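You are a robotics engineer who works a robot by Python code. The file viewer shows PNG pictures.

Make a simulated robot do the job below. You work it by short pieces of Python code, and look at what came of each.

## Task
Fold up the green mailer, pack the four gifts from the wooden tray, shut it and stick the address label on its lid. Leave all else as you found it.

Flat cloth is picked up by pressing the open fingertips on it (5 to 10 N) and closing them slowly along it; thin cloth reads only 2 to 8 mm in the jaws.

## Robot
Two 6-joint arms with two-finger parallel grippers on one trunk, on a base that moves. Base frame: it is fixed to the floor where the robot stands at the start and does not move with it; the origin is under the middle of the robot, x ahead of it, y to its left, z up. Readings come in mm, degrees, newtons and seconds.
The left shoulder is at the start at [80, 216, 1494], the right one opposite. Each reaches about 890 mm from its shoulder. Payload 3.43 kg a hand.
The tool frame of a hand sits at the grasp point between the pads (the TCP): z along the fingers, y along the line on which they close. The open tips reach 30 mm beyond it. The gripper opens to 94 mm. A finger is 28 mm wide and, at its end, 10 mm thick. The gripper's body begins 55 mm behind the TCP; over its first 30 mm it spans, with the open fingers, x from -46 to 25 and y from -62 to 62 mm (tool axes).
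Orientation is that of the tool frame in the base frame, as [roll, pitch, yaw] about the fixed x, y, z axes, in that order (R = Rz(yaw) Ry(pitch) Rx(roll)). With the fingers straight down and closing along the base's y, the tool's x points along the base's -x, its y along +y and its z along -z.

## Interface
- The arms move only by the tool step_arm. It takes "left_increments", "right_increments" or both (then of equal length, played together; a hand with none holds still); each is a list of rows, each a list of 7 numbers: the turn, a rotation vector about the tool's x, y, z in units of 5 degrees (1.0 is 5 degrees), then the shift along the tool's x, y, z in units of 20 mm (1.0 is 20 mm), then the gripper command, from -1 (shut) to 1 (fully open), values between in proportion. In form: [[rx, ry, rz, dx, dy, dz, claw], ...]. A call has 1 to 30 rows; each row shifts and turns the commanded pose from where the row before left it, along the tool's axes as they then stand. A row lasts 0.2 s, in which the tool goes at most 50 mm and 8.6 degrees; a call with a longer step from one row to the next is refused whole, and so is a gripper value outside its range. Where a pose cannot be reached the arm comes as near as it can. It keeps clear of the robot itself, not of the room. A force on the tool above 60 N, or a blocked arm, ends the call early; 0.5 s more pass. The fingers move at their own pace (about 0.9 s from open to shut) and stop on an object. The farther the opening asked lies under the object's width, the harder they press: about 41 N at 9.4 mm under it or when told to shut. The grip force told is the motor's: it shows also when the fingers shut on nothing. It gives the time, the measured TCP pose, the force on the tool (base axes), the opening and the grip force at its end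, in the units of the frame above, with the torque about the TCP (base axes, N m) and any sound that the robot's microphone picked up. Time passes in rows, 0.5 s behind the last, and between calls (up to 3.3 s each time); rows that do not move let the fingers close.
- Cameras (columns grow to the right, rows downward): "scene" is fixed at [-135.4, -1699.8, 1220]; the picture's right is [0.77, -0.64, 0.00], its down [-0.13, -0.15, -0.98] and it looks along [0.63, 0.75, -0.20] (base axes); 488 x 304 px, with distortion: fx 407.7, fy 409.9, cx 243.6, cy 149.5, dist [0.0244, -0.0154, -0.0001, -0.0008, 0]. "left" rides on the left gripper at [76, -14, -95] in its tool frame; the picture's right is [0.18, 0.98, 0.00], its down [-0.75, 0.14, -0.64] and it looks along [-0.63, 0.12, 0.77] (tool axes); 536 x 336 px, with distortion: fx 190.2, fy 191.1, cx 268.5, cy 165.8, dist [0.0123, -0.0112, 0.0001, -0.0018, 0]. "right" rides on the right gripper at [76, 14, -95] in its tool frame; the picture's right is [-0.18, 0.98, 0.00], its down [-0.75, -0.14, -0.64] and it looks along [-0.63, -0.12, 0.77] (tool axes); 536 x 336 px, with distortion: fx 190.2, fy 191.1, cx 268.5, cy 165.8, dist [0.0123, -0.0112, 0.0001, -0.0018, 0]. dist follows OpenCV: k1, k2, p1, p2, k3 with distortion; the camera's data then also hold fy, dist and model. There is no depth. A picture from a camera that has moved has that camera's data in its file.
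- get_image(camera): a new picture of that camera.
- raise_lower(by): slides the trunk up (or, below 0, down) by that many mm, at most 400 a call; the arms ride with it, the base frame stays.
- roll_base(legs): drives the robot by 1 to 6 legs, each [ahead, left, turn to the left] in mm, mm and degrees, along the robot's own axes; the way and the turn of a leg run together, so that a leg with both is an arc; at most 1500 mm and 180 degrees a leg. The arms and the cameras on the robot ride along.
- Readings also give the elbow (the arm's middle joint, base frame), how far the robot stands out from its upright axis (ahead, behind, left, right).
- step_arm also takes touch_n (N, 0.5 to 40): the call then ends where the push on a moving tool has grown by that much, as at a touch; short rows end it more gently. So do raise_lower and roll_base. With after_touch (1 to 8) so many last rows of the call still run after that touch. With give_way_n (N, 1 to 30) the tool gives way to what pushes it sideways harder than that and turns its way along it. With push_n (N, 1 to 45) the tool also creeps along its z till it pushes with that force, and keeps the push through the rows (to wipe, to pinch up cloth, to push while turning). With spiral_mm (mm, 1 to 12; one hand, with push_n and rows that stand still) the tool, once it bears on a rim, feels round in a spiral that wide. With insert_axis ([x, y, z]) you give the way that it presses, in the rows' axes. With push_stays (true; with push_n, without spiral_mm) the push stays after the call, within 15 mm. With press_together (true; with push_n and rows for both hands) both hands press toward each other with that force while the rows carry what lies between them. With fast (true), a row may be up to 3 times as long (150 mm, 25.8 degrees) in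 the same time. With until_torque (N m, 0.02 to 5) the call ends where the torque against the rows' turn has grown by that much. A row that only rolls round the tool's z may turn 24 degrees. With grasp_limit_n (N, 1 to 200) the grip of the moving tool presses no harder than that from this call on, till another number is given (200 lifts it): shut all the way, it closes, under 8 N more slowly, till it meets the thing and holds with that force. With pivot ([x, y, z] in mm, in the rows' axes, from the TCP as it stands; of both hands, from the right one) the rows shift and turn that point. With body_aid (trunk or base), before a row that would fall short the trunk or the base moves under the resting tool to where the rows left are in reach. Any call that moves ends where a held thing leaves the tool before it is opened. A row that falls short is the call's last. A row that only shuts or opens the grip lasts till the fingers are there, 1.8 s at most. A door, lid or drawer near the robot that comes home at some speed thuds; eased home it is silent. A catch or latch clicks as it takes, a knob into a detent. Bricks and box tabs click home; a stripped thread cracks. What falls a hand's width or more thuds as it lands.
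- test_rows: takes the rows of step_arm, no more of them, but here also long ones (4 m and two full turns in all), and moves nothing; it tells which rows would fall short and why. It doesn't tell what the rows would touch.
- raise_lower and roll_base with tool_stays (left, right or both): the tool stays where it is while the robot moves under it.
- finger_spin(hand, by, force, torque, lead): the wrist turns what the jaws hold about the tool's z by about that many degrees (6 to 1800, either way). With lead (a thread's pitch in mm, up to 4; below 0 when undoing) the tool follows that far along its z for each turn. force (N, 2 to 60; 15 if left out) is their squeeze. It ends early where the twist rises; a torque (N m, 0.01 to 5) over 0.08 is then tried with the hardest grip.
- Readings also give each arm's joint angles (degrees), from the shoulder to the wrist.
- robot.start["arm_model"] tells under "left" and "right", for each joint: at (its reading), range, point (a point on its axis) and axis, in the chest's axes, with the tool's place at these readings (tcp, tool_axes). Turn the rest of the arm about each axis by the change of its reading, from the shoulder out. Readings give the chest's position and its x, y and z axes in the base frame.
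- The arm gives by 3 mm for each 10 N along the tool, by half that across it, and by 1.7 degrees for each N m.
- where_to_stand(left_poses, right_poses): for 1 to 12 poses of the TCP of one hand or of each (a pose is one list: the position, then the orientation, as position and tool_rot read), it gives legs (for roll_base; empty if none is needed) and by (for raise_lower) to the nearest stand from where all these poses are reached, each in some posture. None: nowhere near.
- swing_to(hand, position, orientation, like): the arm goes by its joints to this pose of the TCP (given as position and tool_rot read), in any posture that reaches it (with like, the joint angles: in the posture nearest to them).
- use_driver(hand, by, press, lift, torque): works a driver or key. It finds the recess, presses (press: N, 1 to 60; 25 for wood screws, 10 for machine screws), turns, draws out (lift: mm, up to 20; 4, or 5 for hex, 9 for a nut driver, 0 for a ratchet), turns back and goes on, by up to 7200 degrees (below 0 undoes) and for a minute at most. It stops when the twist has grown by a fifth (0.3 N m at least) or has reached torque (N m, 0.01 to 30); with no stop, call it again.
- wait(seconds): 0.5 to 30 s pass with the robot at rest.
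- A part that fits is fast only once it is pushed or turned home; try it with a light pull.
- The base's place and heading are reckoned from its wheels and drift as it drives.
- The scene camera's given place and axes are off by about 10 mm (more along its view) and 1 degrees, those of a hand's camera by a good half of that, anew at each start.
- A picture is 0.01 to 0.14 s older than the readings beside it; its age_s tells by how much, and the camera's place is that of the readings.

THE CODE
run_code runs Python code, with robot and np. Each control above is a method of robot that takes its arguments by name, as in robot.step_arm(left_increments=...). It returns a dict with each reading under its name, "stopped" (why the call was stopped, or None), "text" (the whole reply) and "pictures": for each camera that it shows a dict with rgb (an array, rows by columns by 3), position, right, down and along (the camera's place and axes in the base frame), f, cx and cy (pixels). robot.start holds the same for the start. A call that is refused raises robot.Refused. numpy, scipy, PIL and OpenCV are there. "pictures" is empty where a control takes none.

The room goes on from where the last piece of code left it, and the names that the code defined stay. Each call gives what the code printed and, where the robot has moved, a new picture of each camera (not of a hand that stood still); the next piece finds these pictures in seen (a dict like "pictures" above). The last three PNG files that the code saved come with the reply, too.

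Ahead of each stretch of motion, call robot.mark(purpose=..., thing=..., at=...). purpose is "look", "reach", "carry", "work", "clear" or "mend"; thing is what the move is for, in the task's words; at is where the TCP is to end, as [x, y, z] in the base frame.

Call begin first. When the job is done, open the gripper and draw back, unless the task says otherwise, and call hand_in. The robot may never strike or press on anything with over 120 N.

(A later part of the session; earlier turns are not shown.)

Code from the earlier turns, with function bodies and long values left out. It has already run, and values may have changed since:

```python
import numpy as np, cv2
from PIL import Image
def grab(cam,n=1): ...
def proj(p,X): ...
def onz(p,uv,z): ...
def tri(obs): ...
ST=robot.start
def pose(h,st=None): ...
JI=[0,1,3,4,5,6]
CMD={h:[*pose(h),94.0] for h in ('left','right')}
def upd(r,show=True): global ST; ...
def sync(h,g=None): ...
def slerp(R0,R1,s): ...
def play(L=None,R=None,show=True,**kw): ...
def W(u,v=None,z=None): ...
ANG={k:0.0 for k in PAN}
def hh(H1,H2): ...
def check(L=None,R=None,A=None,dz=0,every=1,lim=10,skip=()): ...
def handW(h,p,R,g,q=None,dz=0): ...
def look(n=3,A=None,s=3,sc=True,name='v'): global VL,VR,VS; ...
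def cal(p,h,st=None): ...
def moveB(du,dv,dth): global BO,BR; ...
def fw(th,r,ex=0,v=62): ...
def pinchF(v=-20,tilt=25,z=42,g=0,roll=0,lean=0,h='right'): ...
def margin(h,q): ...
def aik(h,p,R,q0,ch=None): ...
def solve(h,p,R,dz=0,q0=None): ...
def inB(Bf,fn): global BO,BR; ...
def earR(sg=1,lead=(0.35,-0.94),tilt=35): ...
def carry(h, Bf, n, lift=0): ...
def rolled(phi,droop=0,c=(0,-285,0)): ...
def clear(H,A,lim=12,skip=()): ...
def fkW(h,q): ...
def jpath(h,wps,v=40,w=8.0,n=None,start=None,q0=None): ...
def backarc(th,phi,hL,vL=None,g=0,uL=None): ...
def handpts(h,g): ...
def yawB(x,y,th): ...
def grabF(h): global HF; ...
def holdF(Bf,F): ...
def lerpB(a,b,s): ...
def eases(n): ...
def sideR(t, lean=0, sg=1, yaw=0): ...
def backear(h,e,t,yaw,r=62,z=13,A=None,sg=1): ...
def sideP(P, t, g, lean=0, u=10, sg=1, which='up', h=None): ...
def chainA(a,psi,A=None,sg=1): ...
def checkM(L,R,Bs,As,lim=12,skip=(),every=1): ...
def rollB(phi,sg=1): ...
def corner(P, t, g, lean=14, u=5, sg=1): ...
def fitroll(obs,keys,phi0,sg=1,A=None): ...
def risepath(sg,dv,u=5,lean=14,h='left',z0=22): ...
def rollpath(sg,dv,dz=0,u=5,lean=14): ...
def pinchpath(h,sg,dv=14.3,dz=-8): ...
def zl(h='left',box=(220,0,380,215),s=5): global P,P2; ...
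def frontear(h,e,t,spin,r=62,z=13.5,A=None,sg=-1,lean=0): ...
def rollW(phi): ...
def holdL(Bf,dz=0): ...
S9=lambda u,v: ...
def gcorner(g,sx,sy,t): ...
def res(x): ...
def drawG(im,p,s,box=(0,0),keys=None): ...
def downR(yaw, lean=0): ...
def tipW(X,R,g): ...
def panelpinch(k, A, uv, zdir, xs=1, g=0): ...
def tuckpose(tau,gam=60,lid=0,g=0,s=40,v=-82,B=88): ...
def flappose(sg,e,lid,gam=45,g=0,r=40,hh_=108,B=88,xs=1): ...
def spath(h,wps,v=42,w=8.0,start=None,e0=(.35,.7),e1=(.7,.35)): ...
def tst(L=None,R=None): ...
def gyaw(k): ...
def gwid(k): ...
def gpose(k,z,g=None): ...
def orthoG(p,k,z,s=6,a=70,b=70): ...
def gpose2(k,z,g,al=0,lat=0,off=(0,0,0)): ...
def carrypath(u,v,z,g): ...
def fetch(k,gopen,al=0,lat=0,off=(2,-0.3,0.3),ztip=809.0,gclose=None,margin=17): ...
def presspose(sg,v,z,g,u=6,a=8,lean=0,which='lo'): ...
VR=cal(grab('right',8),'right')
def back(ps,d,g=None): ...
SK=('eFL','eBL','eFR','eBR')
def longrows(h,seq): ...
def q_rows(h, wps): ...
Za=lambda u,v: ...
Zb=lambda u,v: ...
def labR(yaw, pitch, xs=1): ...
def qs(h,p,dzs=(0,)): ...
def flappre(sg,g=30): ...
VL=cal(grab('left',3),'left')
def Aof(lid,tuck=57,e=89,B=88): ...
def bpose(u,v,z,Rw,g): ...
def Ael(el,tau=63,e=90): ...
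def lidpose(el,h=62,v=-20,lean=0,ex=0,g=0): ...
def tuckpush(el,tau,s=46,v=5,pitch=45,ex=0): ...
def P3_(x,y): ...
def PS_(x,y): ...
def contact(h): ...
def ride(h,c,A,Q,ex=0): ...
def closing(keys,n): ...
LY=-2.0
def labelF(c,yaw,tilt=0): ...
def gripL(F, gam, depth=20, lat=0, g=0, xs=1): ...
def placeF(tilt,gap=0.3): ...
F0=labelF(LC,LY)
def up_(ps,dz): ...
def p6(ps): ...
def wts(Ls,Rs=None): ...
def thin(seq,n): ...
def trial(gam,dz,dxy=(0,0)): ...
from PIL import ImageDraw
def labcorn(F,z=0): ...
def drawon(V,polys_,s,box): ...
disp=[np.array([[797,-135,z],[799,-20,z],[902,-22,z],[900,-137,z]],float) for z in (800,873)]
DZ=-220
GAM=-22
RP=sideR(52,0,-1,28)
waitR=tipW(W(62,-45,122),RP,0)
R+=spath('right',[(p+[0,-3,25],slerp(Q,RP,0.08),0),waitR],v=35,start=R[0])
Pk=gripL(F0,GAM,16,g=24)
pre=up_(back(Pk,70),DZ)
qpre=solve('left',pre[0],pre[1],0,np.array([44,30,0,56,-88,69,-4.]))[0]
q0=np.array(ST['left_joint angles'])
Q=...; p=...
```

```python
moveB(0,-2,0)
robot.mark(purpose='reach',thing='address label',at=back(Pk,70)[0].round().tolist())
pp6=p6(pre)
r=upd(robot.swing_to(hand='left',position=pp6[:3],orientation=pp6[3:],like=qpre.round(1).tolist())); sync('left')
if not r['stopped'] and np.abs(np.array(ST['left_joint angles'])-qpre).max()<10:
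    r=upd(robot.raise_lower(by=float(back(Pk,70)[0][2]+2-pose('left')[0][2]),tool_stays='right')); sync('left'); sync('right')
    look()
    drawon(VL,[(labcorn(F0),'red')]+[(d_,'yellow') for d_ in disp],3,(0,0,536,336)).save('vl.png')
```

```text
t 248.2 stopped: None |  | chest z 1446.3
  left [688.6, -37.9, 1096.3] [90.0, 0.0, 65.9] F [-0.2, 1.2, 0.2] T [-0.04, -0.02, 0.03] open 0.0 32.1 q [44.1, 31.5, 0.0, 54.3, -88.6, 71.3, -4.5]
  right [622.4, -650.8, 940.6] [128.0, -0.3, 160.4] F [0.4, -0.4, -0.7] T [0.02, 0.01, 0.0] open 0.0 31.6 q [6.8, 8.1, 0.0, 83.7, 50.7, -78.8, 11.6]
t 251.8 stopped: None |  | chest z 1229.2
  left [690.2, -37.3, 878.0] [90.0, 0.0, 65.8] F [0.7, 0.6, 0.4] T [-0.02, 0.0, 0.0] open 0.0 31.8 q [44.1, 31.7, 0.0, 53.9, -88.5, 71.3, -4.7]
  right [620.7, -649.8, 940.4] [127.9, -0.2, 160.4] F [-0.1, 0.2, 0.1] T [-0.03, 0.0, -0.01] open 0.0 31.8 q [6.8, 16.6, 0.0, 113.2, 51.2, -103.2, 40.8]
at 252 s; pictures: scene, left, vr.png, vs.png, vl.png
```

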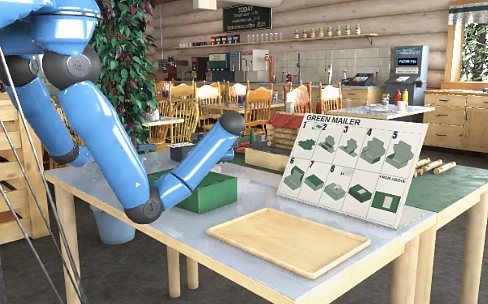

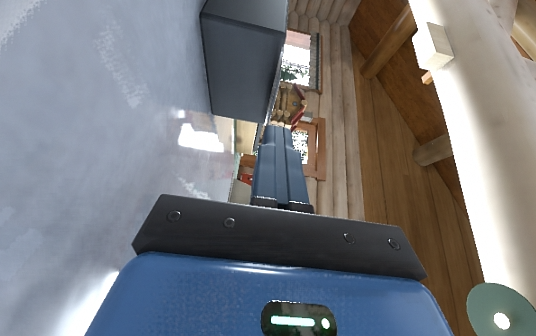

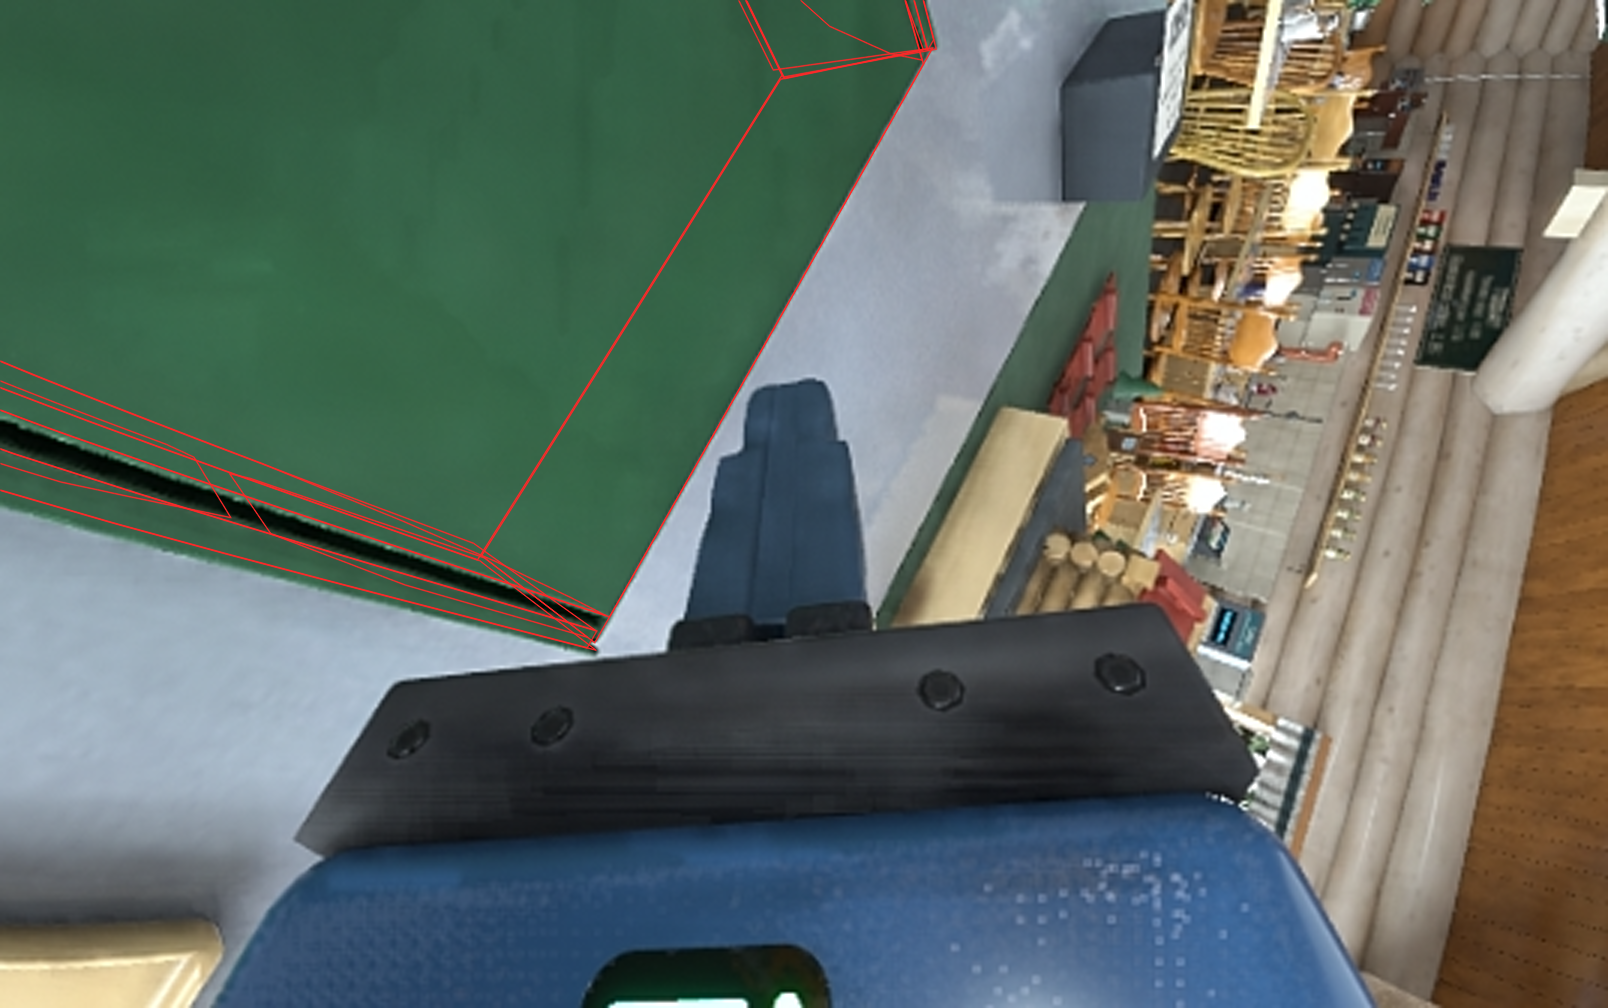

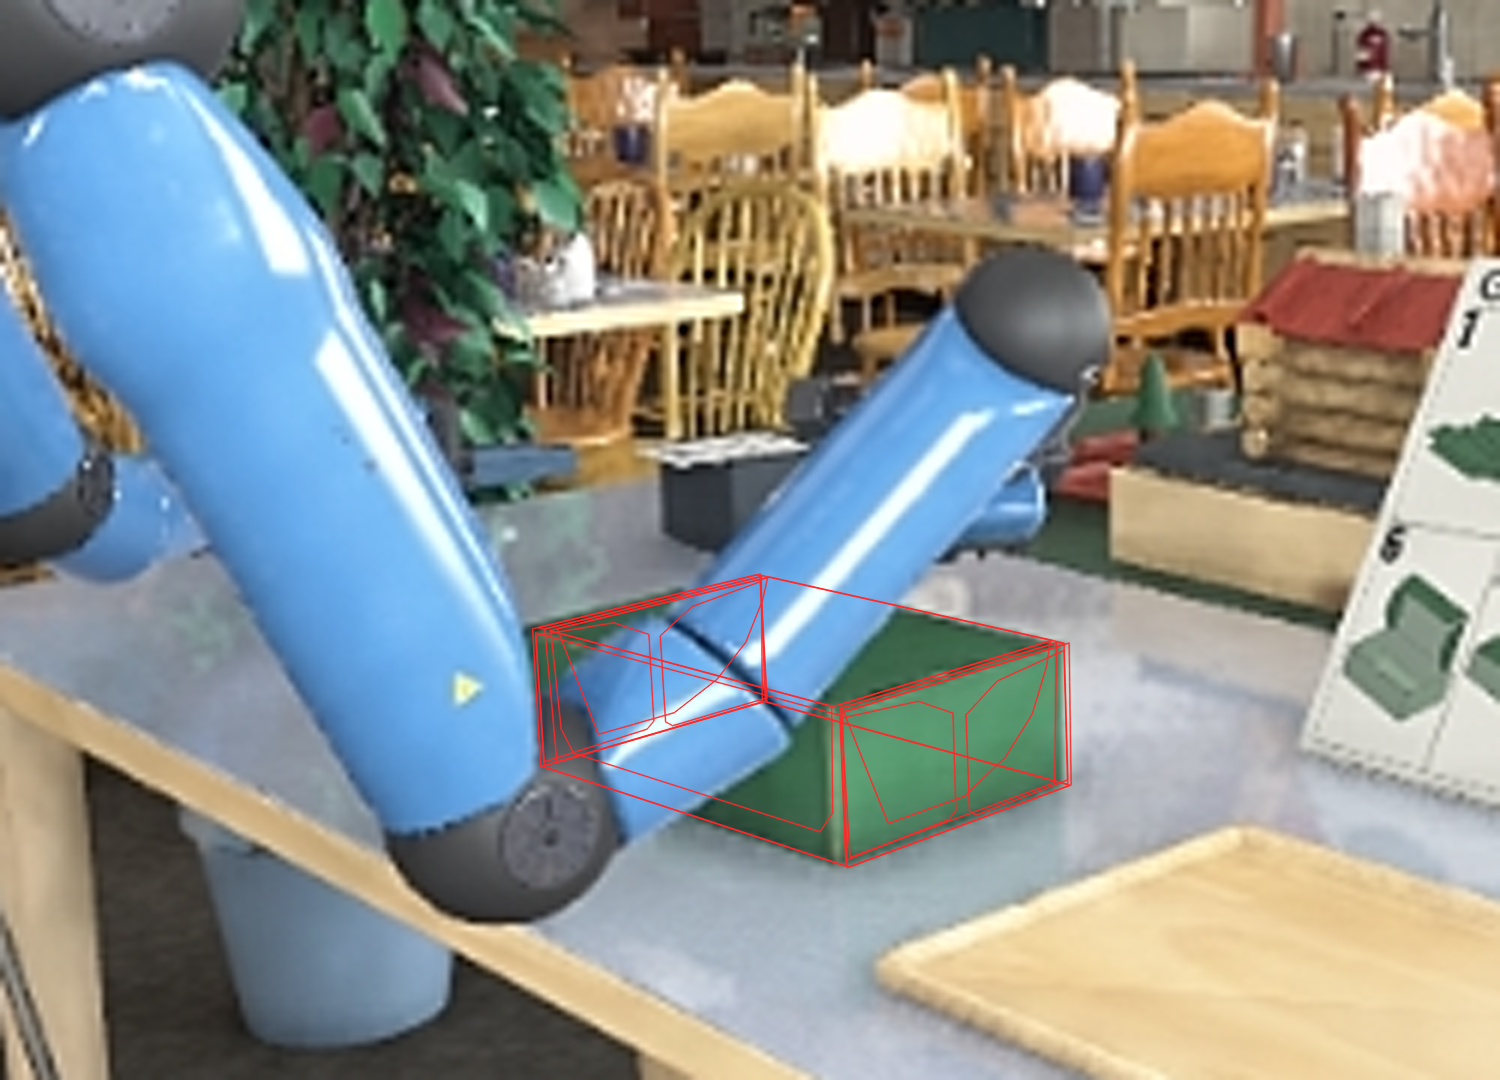

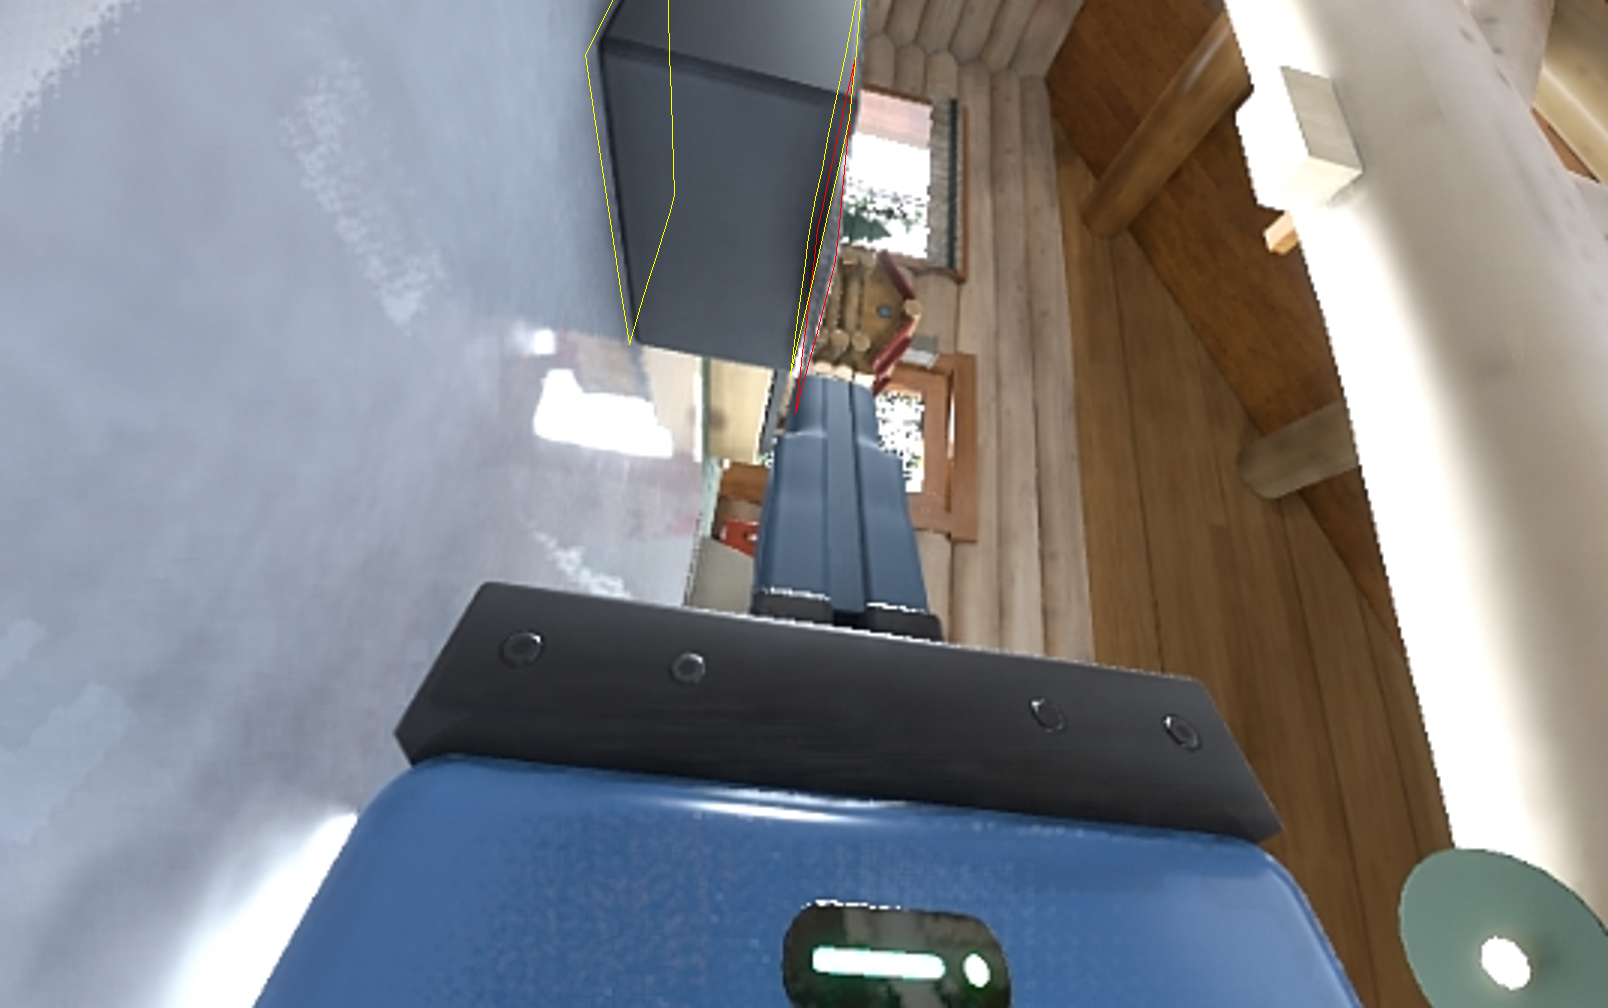

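```python
VL=cal(grab('left',8),'left')
a=drawon(VL,[],10,(245,0,305,150)).rotate(90,expand=True); b=drawon(VL,[(labcorn(F0),'red')],10,(245,0,305,150)).rotate(90,expand=True)
im=Image.new('RGB',(1500,1200)); im.paste(a,(0,0)); im.paste(b,(0,600)); im.save('vl.png')
drawon(VR,[(labcorn(F0),'red')]+[(d_,'yellow') for d_ in disp],14,(340,0,420,75)).save('vr.png')
VS=cal(grab('scene',6),'scene')
drawon(VS,[(labcorn(F0),'red')],24,(130,132,200,170)).save('vs.png')
print(VL['position'],proj(VL,labcorn(F0)).round(1))
```

```text
[630.77  76.79 860.07] [[264.6 137.3]
 [278.1  86.5]
 [284.5  18.8]
 [272.1  75.8]]
at 252 s; pictures: vl.png, vr.png, vs.png
```

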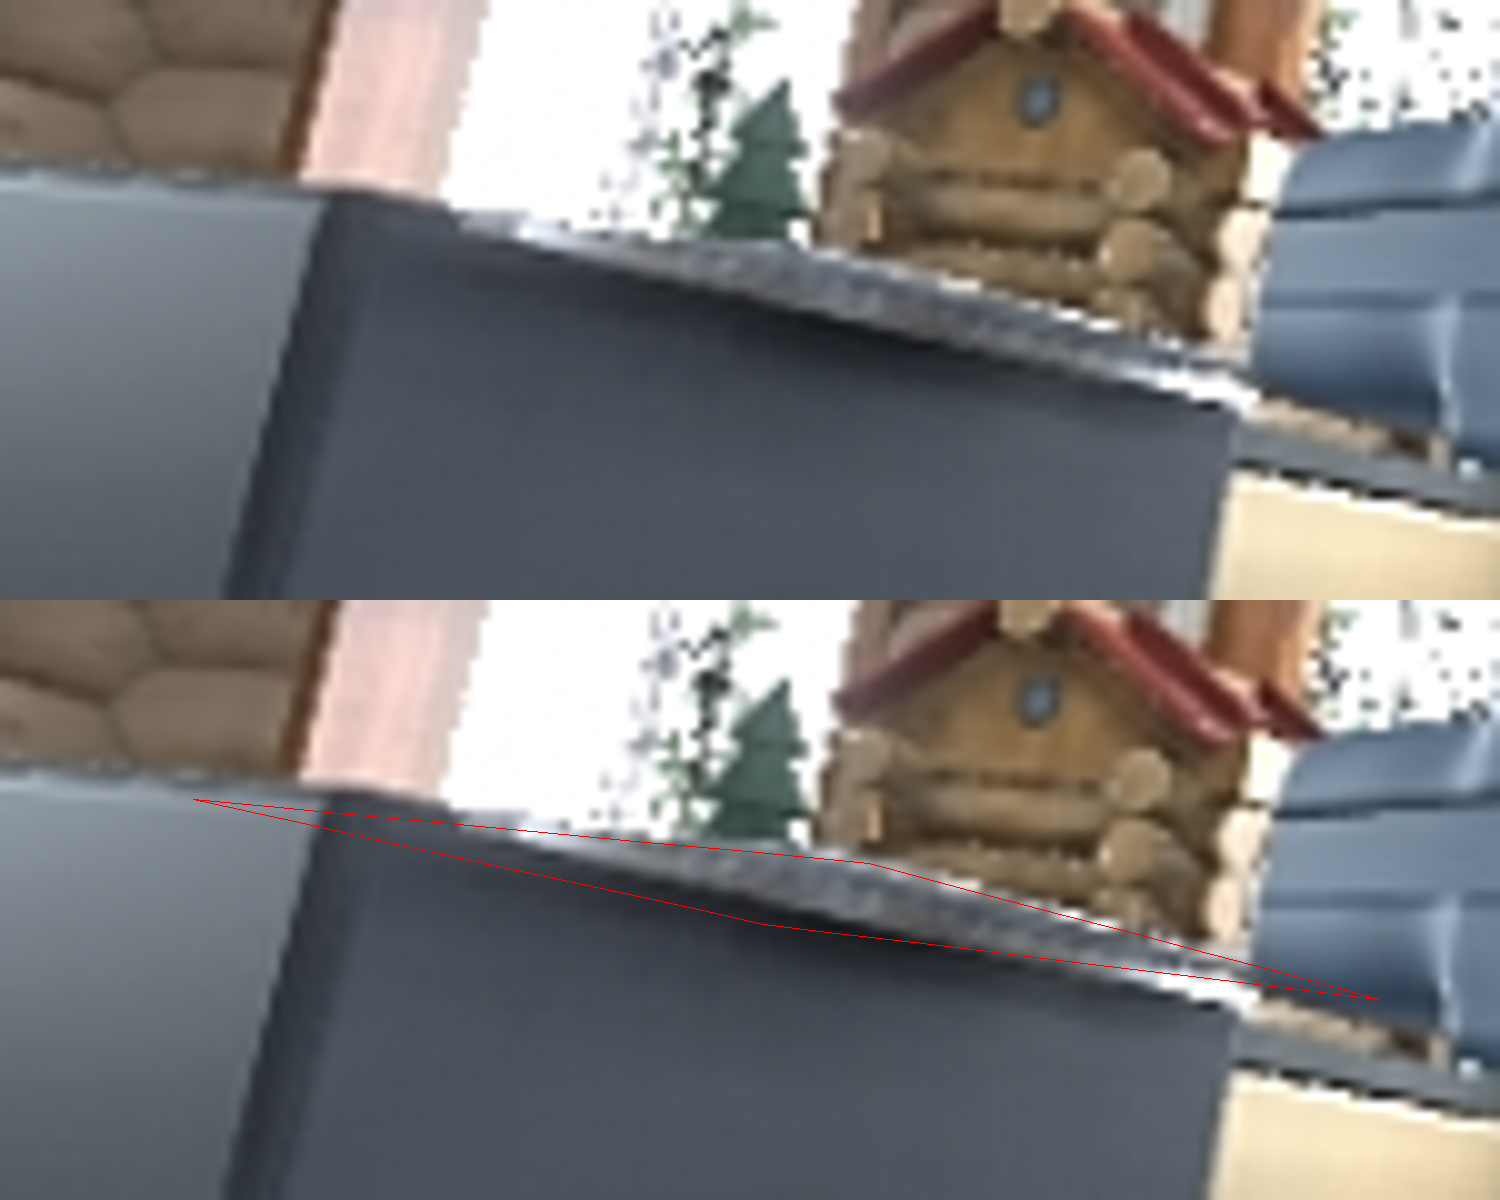

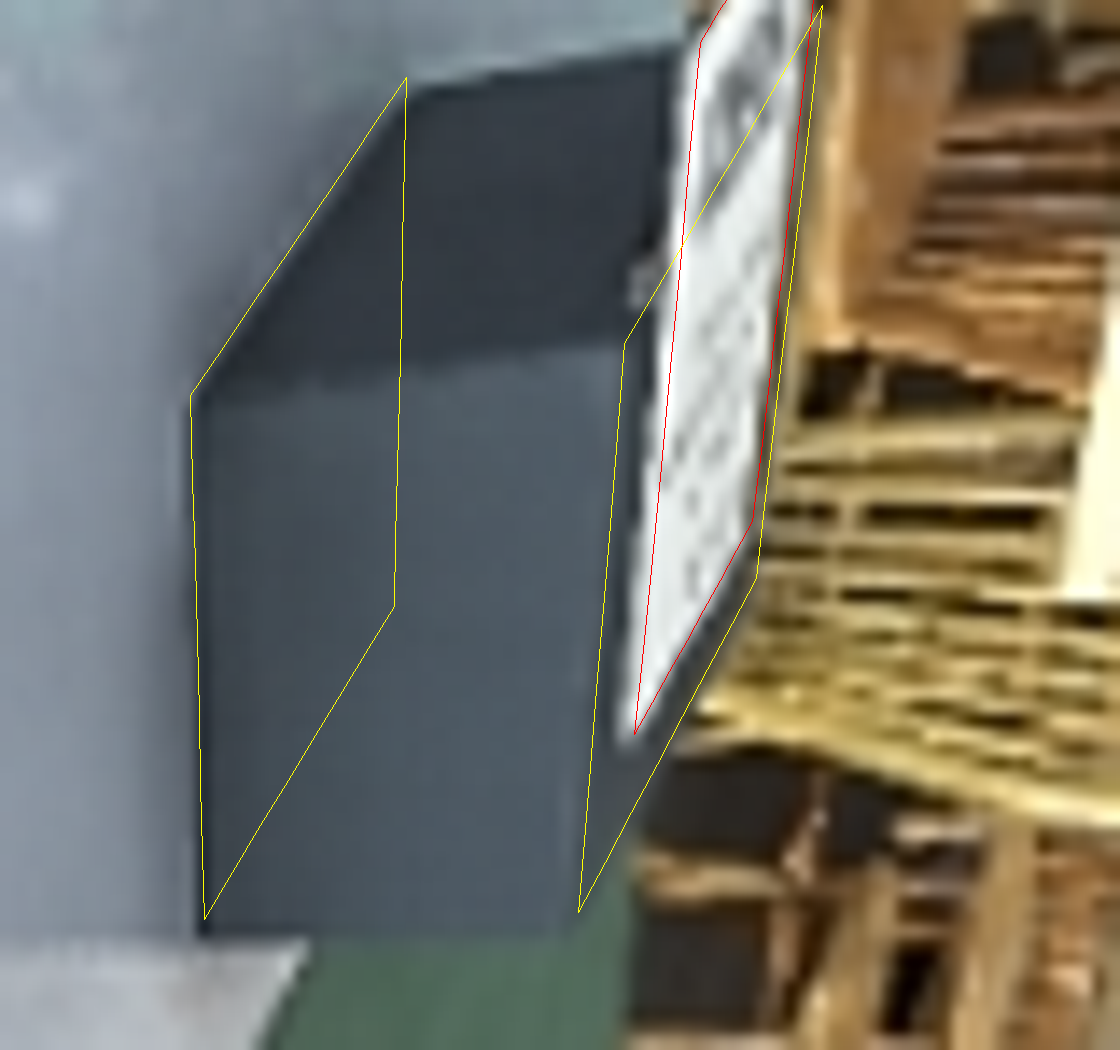

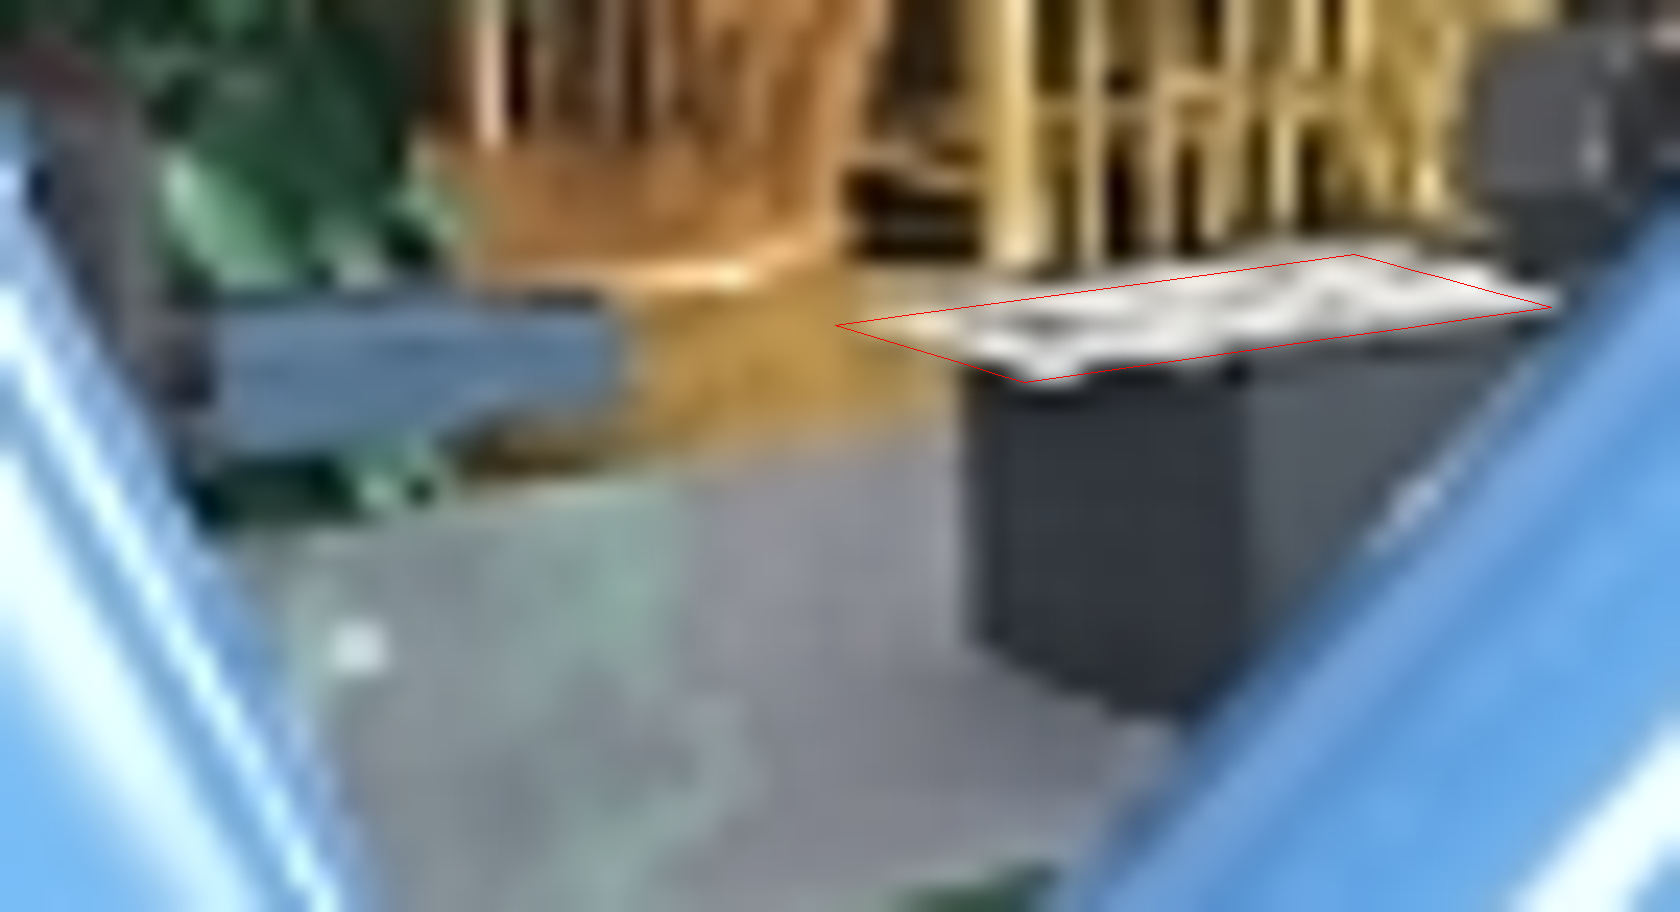

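```python
LC=np.array([823.0,-79.0,876.3]); F0=labelF(LC,LY)
Pk=gripL(F0,GAM,16,g=22)
st=(CMD['left'][0],CMD['left'][1],22)
L=spath('left',[Pk],v=22,start=st,e0=(.3,.6),e1=(.7,.35))
print(len(L),[np.round(x[0]+30*x[1][:,2]).tolist() for x in L])
if tst(L,None):
    robot.mark(purpose='reach',thing='address label',at=Pk[0].round().tolist())
    r=play(L,None)
    p,Q=pose('left'); print('tip',p+30*Q[:,2])
    VL=cal(grab('left',6),'left')
    a=drawon(VL,[],8,(240,20,320,200)).rotate(90,expand=True); b=drawon(VL,[(labcorn(F0),'red')],8,(240,20,320,200)).rotate(90,expand=True)
    im=Image.new('RGB',(1440,1280)); im.paste(a,(0,0)); im.paste(b,(0,640)); im.save('vl.png')
    VS=cal(grab('scene',4),'scene'); drawon(VS,[(labcorn(F0),'red')],24,(130,132,200,170)).save('vs.png')
```

```text
6 [[722.0, -52.0, 878.0], [732.0, -56.0, 878.0], [749.0, -63.0, 877.0], [765.0, -70.0, 877.0], [777.0, -75.0, 876.0], [783.0, -78.0, 876.0]]
every row is in reach
t 253.4 stopped: None | left joints allow a turn about the tool's z of: [160.0, -180.0] | chest z 1229.3
  left [752.5, -65.1, 874.3] [90.0, 0.1, 65.8] F [0.2, -0.5, 0.2] T [0.03, -0.03, -0.01] open 22.1 0.0 q [37.3, 39.1, 0.0, 40.2, -84.9, 64.9, -11.8]
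  right [621.5, -651.4, 940.1] [128.0, -0.2, 160.3] F [-0.4, 0.7, 0.2] T [0.01, 0.0, -0.01] open 0.0 32.2 q [6.8, 16.5, 0.0, 113.1, 51.2, -103.1, 40.8]
    left meas-cmd [-2.6  0.3 -2. ] 0.22
tip [779.86 -77.4  874.3 ]
at 253 s; pictures: scene, left, vl.png, vs.png
```

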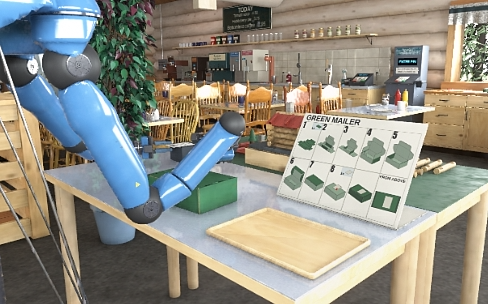

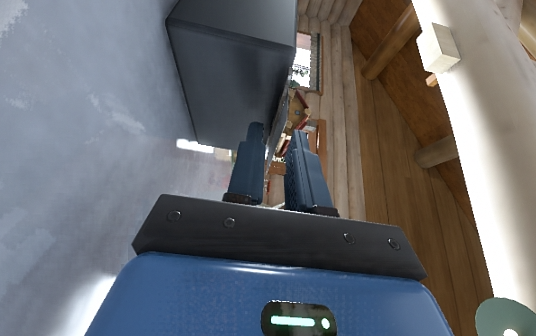

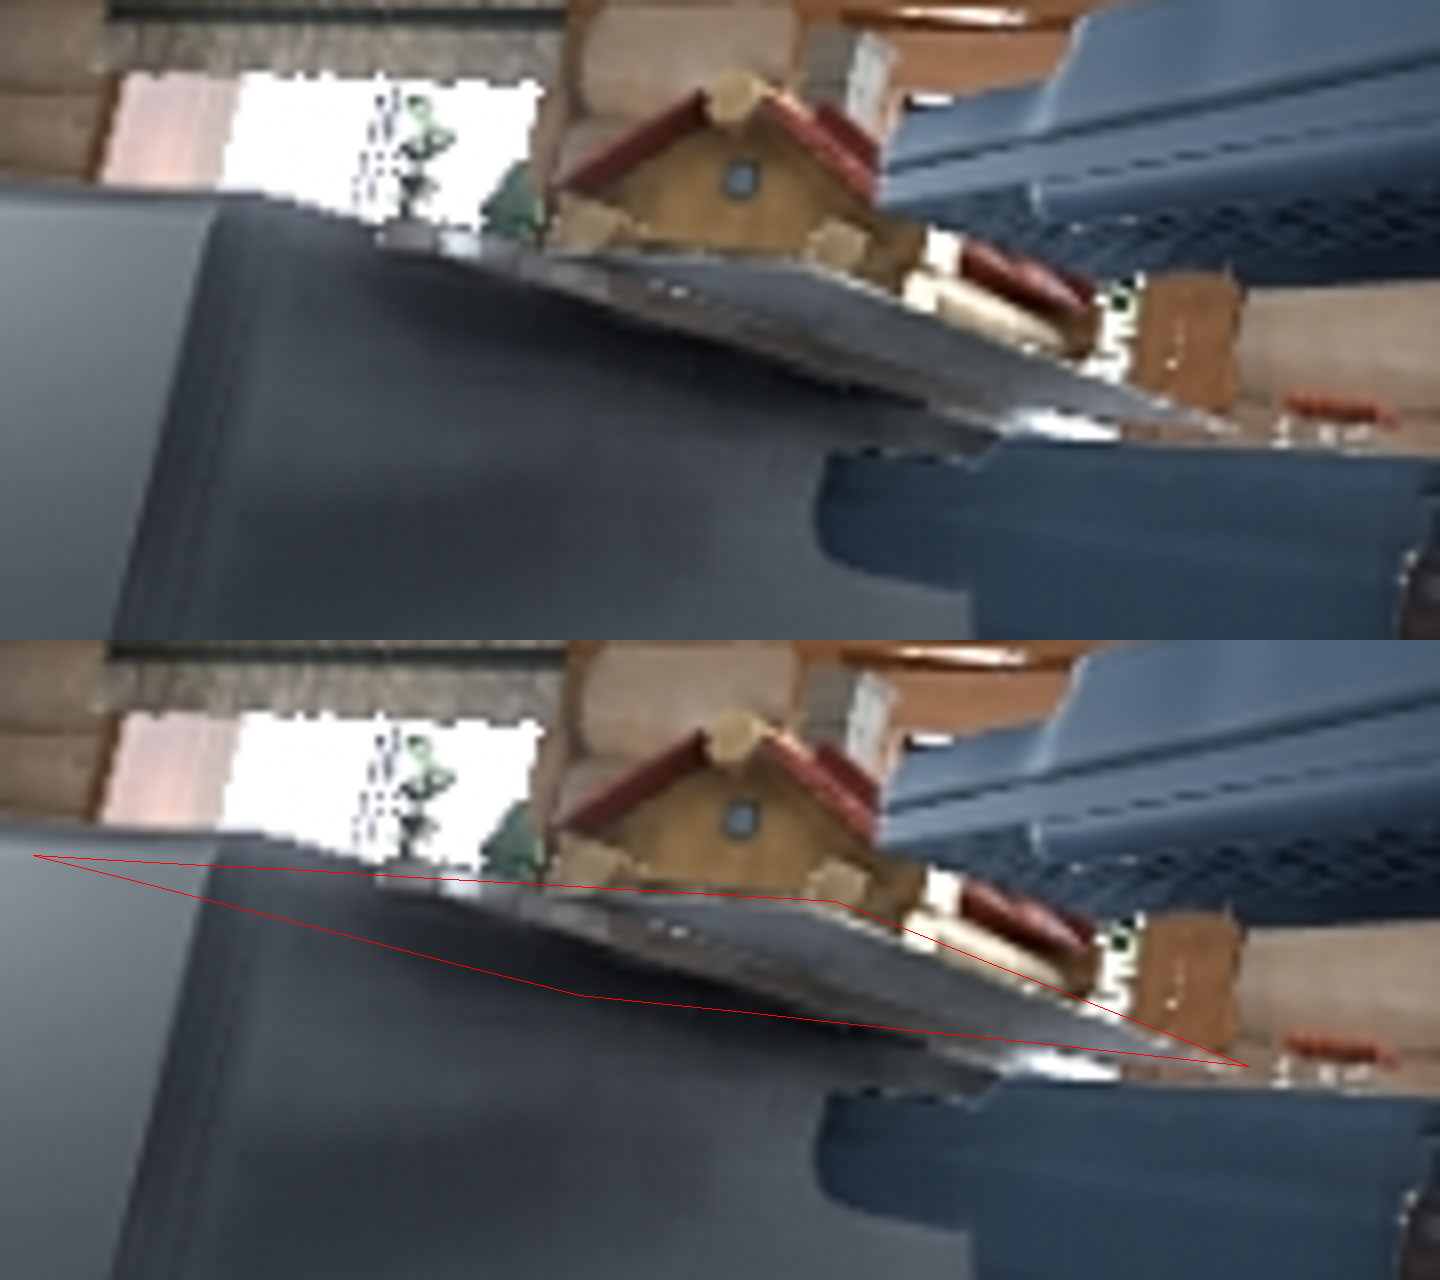

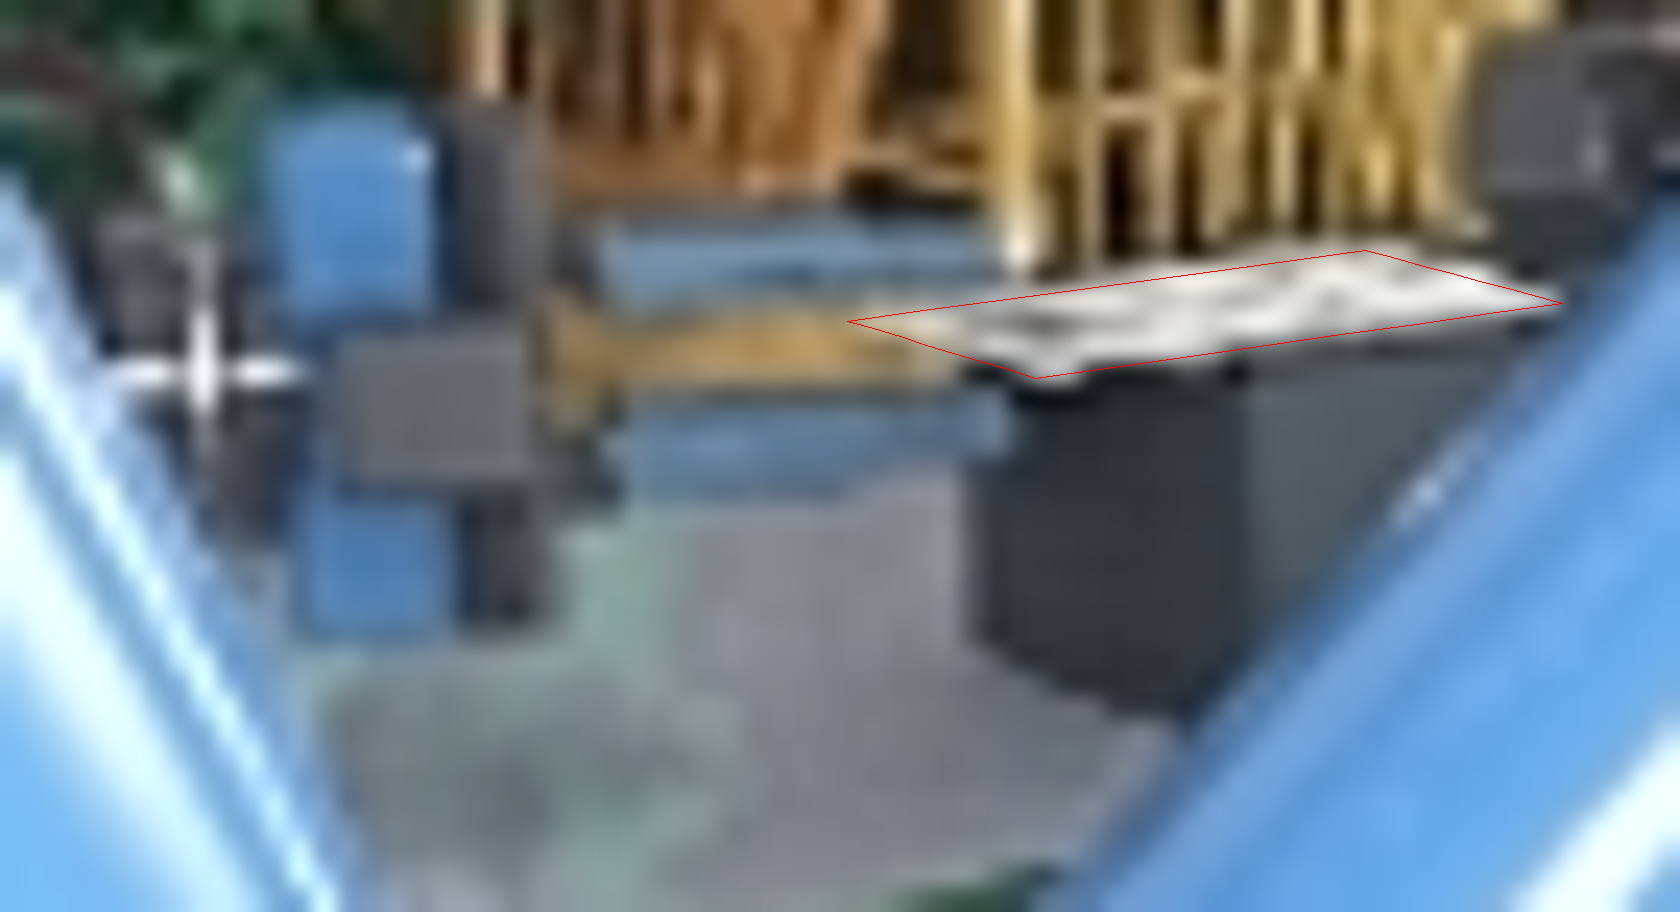

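```python
def rp(x,y): return np.array([240+(640-y)/8-0.5,20+x/8-0.5])
for z in (875.3,875.8,876.3):
    print(z,'label',[onz(VL,rp(*q),z).round(1).ravel()[:2].tolist() for q in ((600,253),(812,263),(1020,342),(1235,430))],'plate',[onz(VL,rp(*q),z-.5).round(1).ravel()[:2].tolist() for q in ((590,268),(1010,412))])
print(tri([(VL,rp(812,263))]) if False else '')
```

```text
875.3 label [[789.7, -37.8], [767.0, -36.1], [765.4, -62.7], [765.5, -111.2]] plate [[794.8, -41.7], [798.5, -115.1]]
875.8 label [[792.3, -40.1], [769.0, -38.4], [767.4, -65.7], [767.5, -115.6]] plate [[797.6, -44.2], [801.4, -119.7]]
876.3 label [[794.9, -42.5], [770.9, -40.7], [769.3, -68.8], [769.4, -119.9]] plate [[800.4, -46.8], [804.3, -124.3]]
at 253 s; pictures: none, as the robot has not moved
```

```python
LC=np.array([824.7,-78.3,875.8]); LY=-1.5; F0=labelF(LC,LY)
p,Q,g=CMD['left']; t=(p+np.array([4.8,-0.3,1.7]),Q,22)
r=play([t,(t[0],Q,0)],None)
p,Q=pose('left'); print('tip',p+30*Q[:,2])
VL=cal(grab('left',6),'left')
a=drawon(VL,[],8,(240,20,320,200)).rotate(90,expand=True); b=drawon(VL,[(labcorn(F0),'red')],8,(240,20,320,200)).rotate(90,expand=True)
im=Image.new('RGB',(1440,1280)); im.paste(a,(0,0)); im.paste(b,(0,640)); im.save('vl.png')
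VS=cal(grab('scene',4),'scene'); drawon(VS,[(labcorn(F0),'red')],24,(130,132,200,170)).save('vs.png')
```

```text
t 254.6 stopped: None | left joints allow a turn about the tool's z of: [160.0, -180.0] | chest z 1229.3
  left [759.7, -66.9, 878.8] [90.0, 0.0, 66.3] F [-0.6, 0.8, 0.2] T [-0.02, -0.01, 0.0] open 0.1 39.1 q [36.8, 39.6, 0.0, 39.7, -84.7, 64.1, -11.9]
  right [621.5, -651.5, 940.1] [128.0, -0.2, 160.3] F [-0.9, 0.0, 0.2] T [0.03, -0.01, -0.01] open 0.0 31.9 q [6.8, 16.5, 0.0, 113.1, 51.2, -103.1, 40.7]
    left meas-cmd [-0.2 -1.2  0.8] 0.3
tip [787.17 -78.96 878.8 ]
at 255 s; pictures: scene, left, vl.png, vs.png
```

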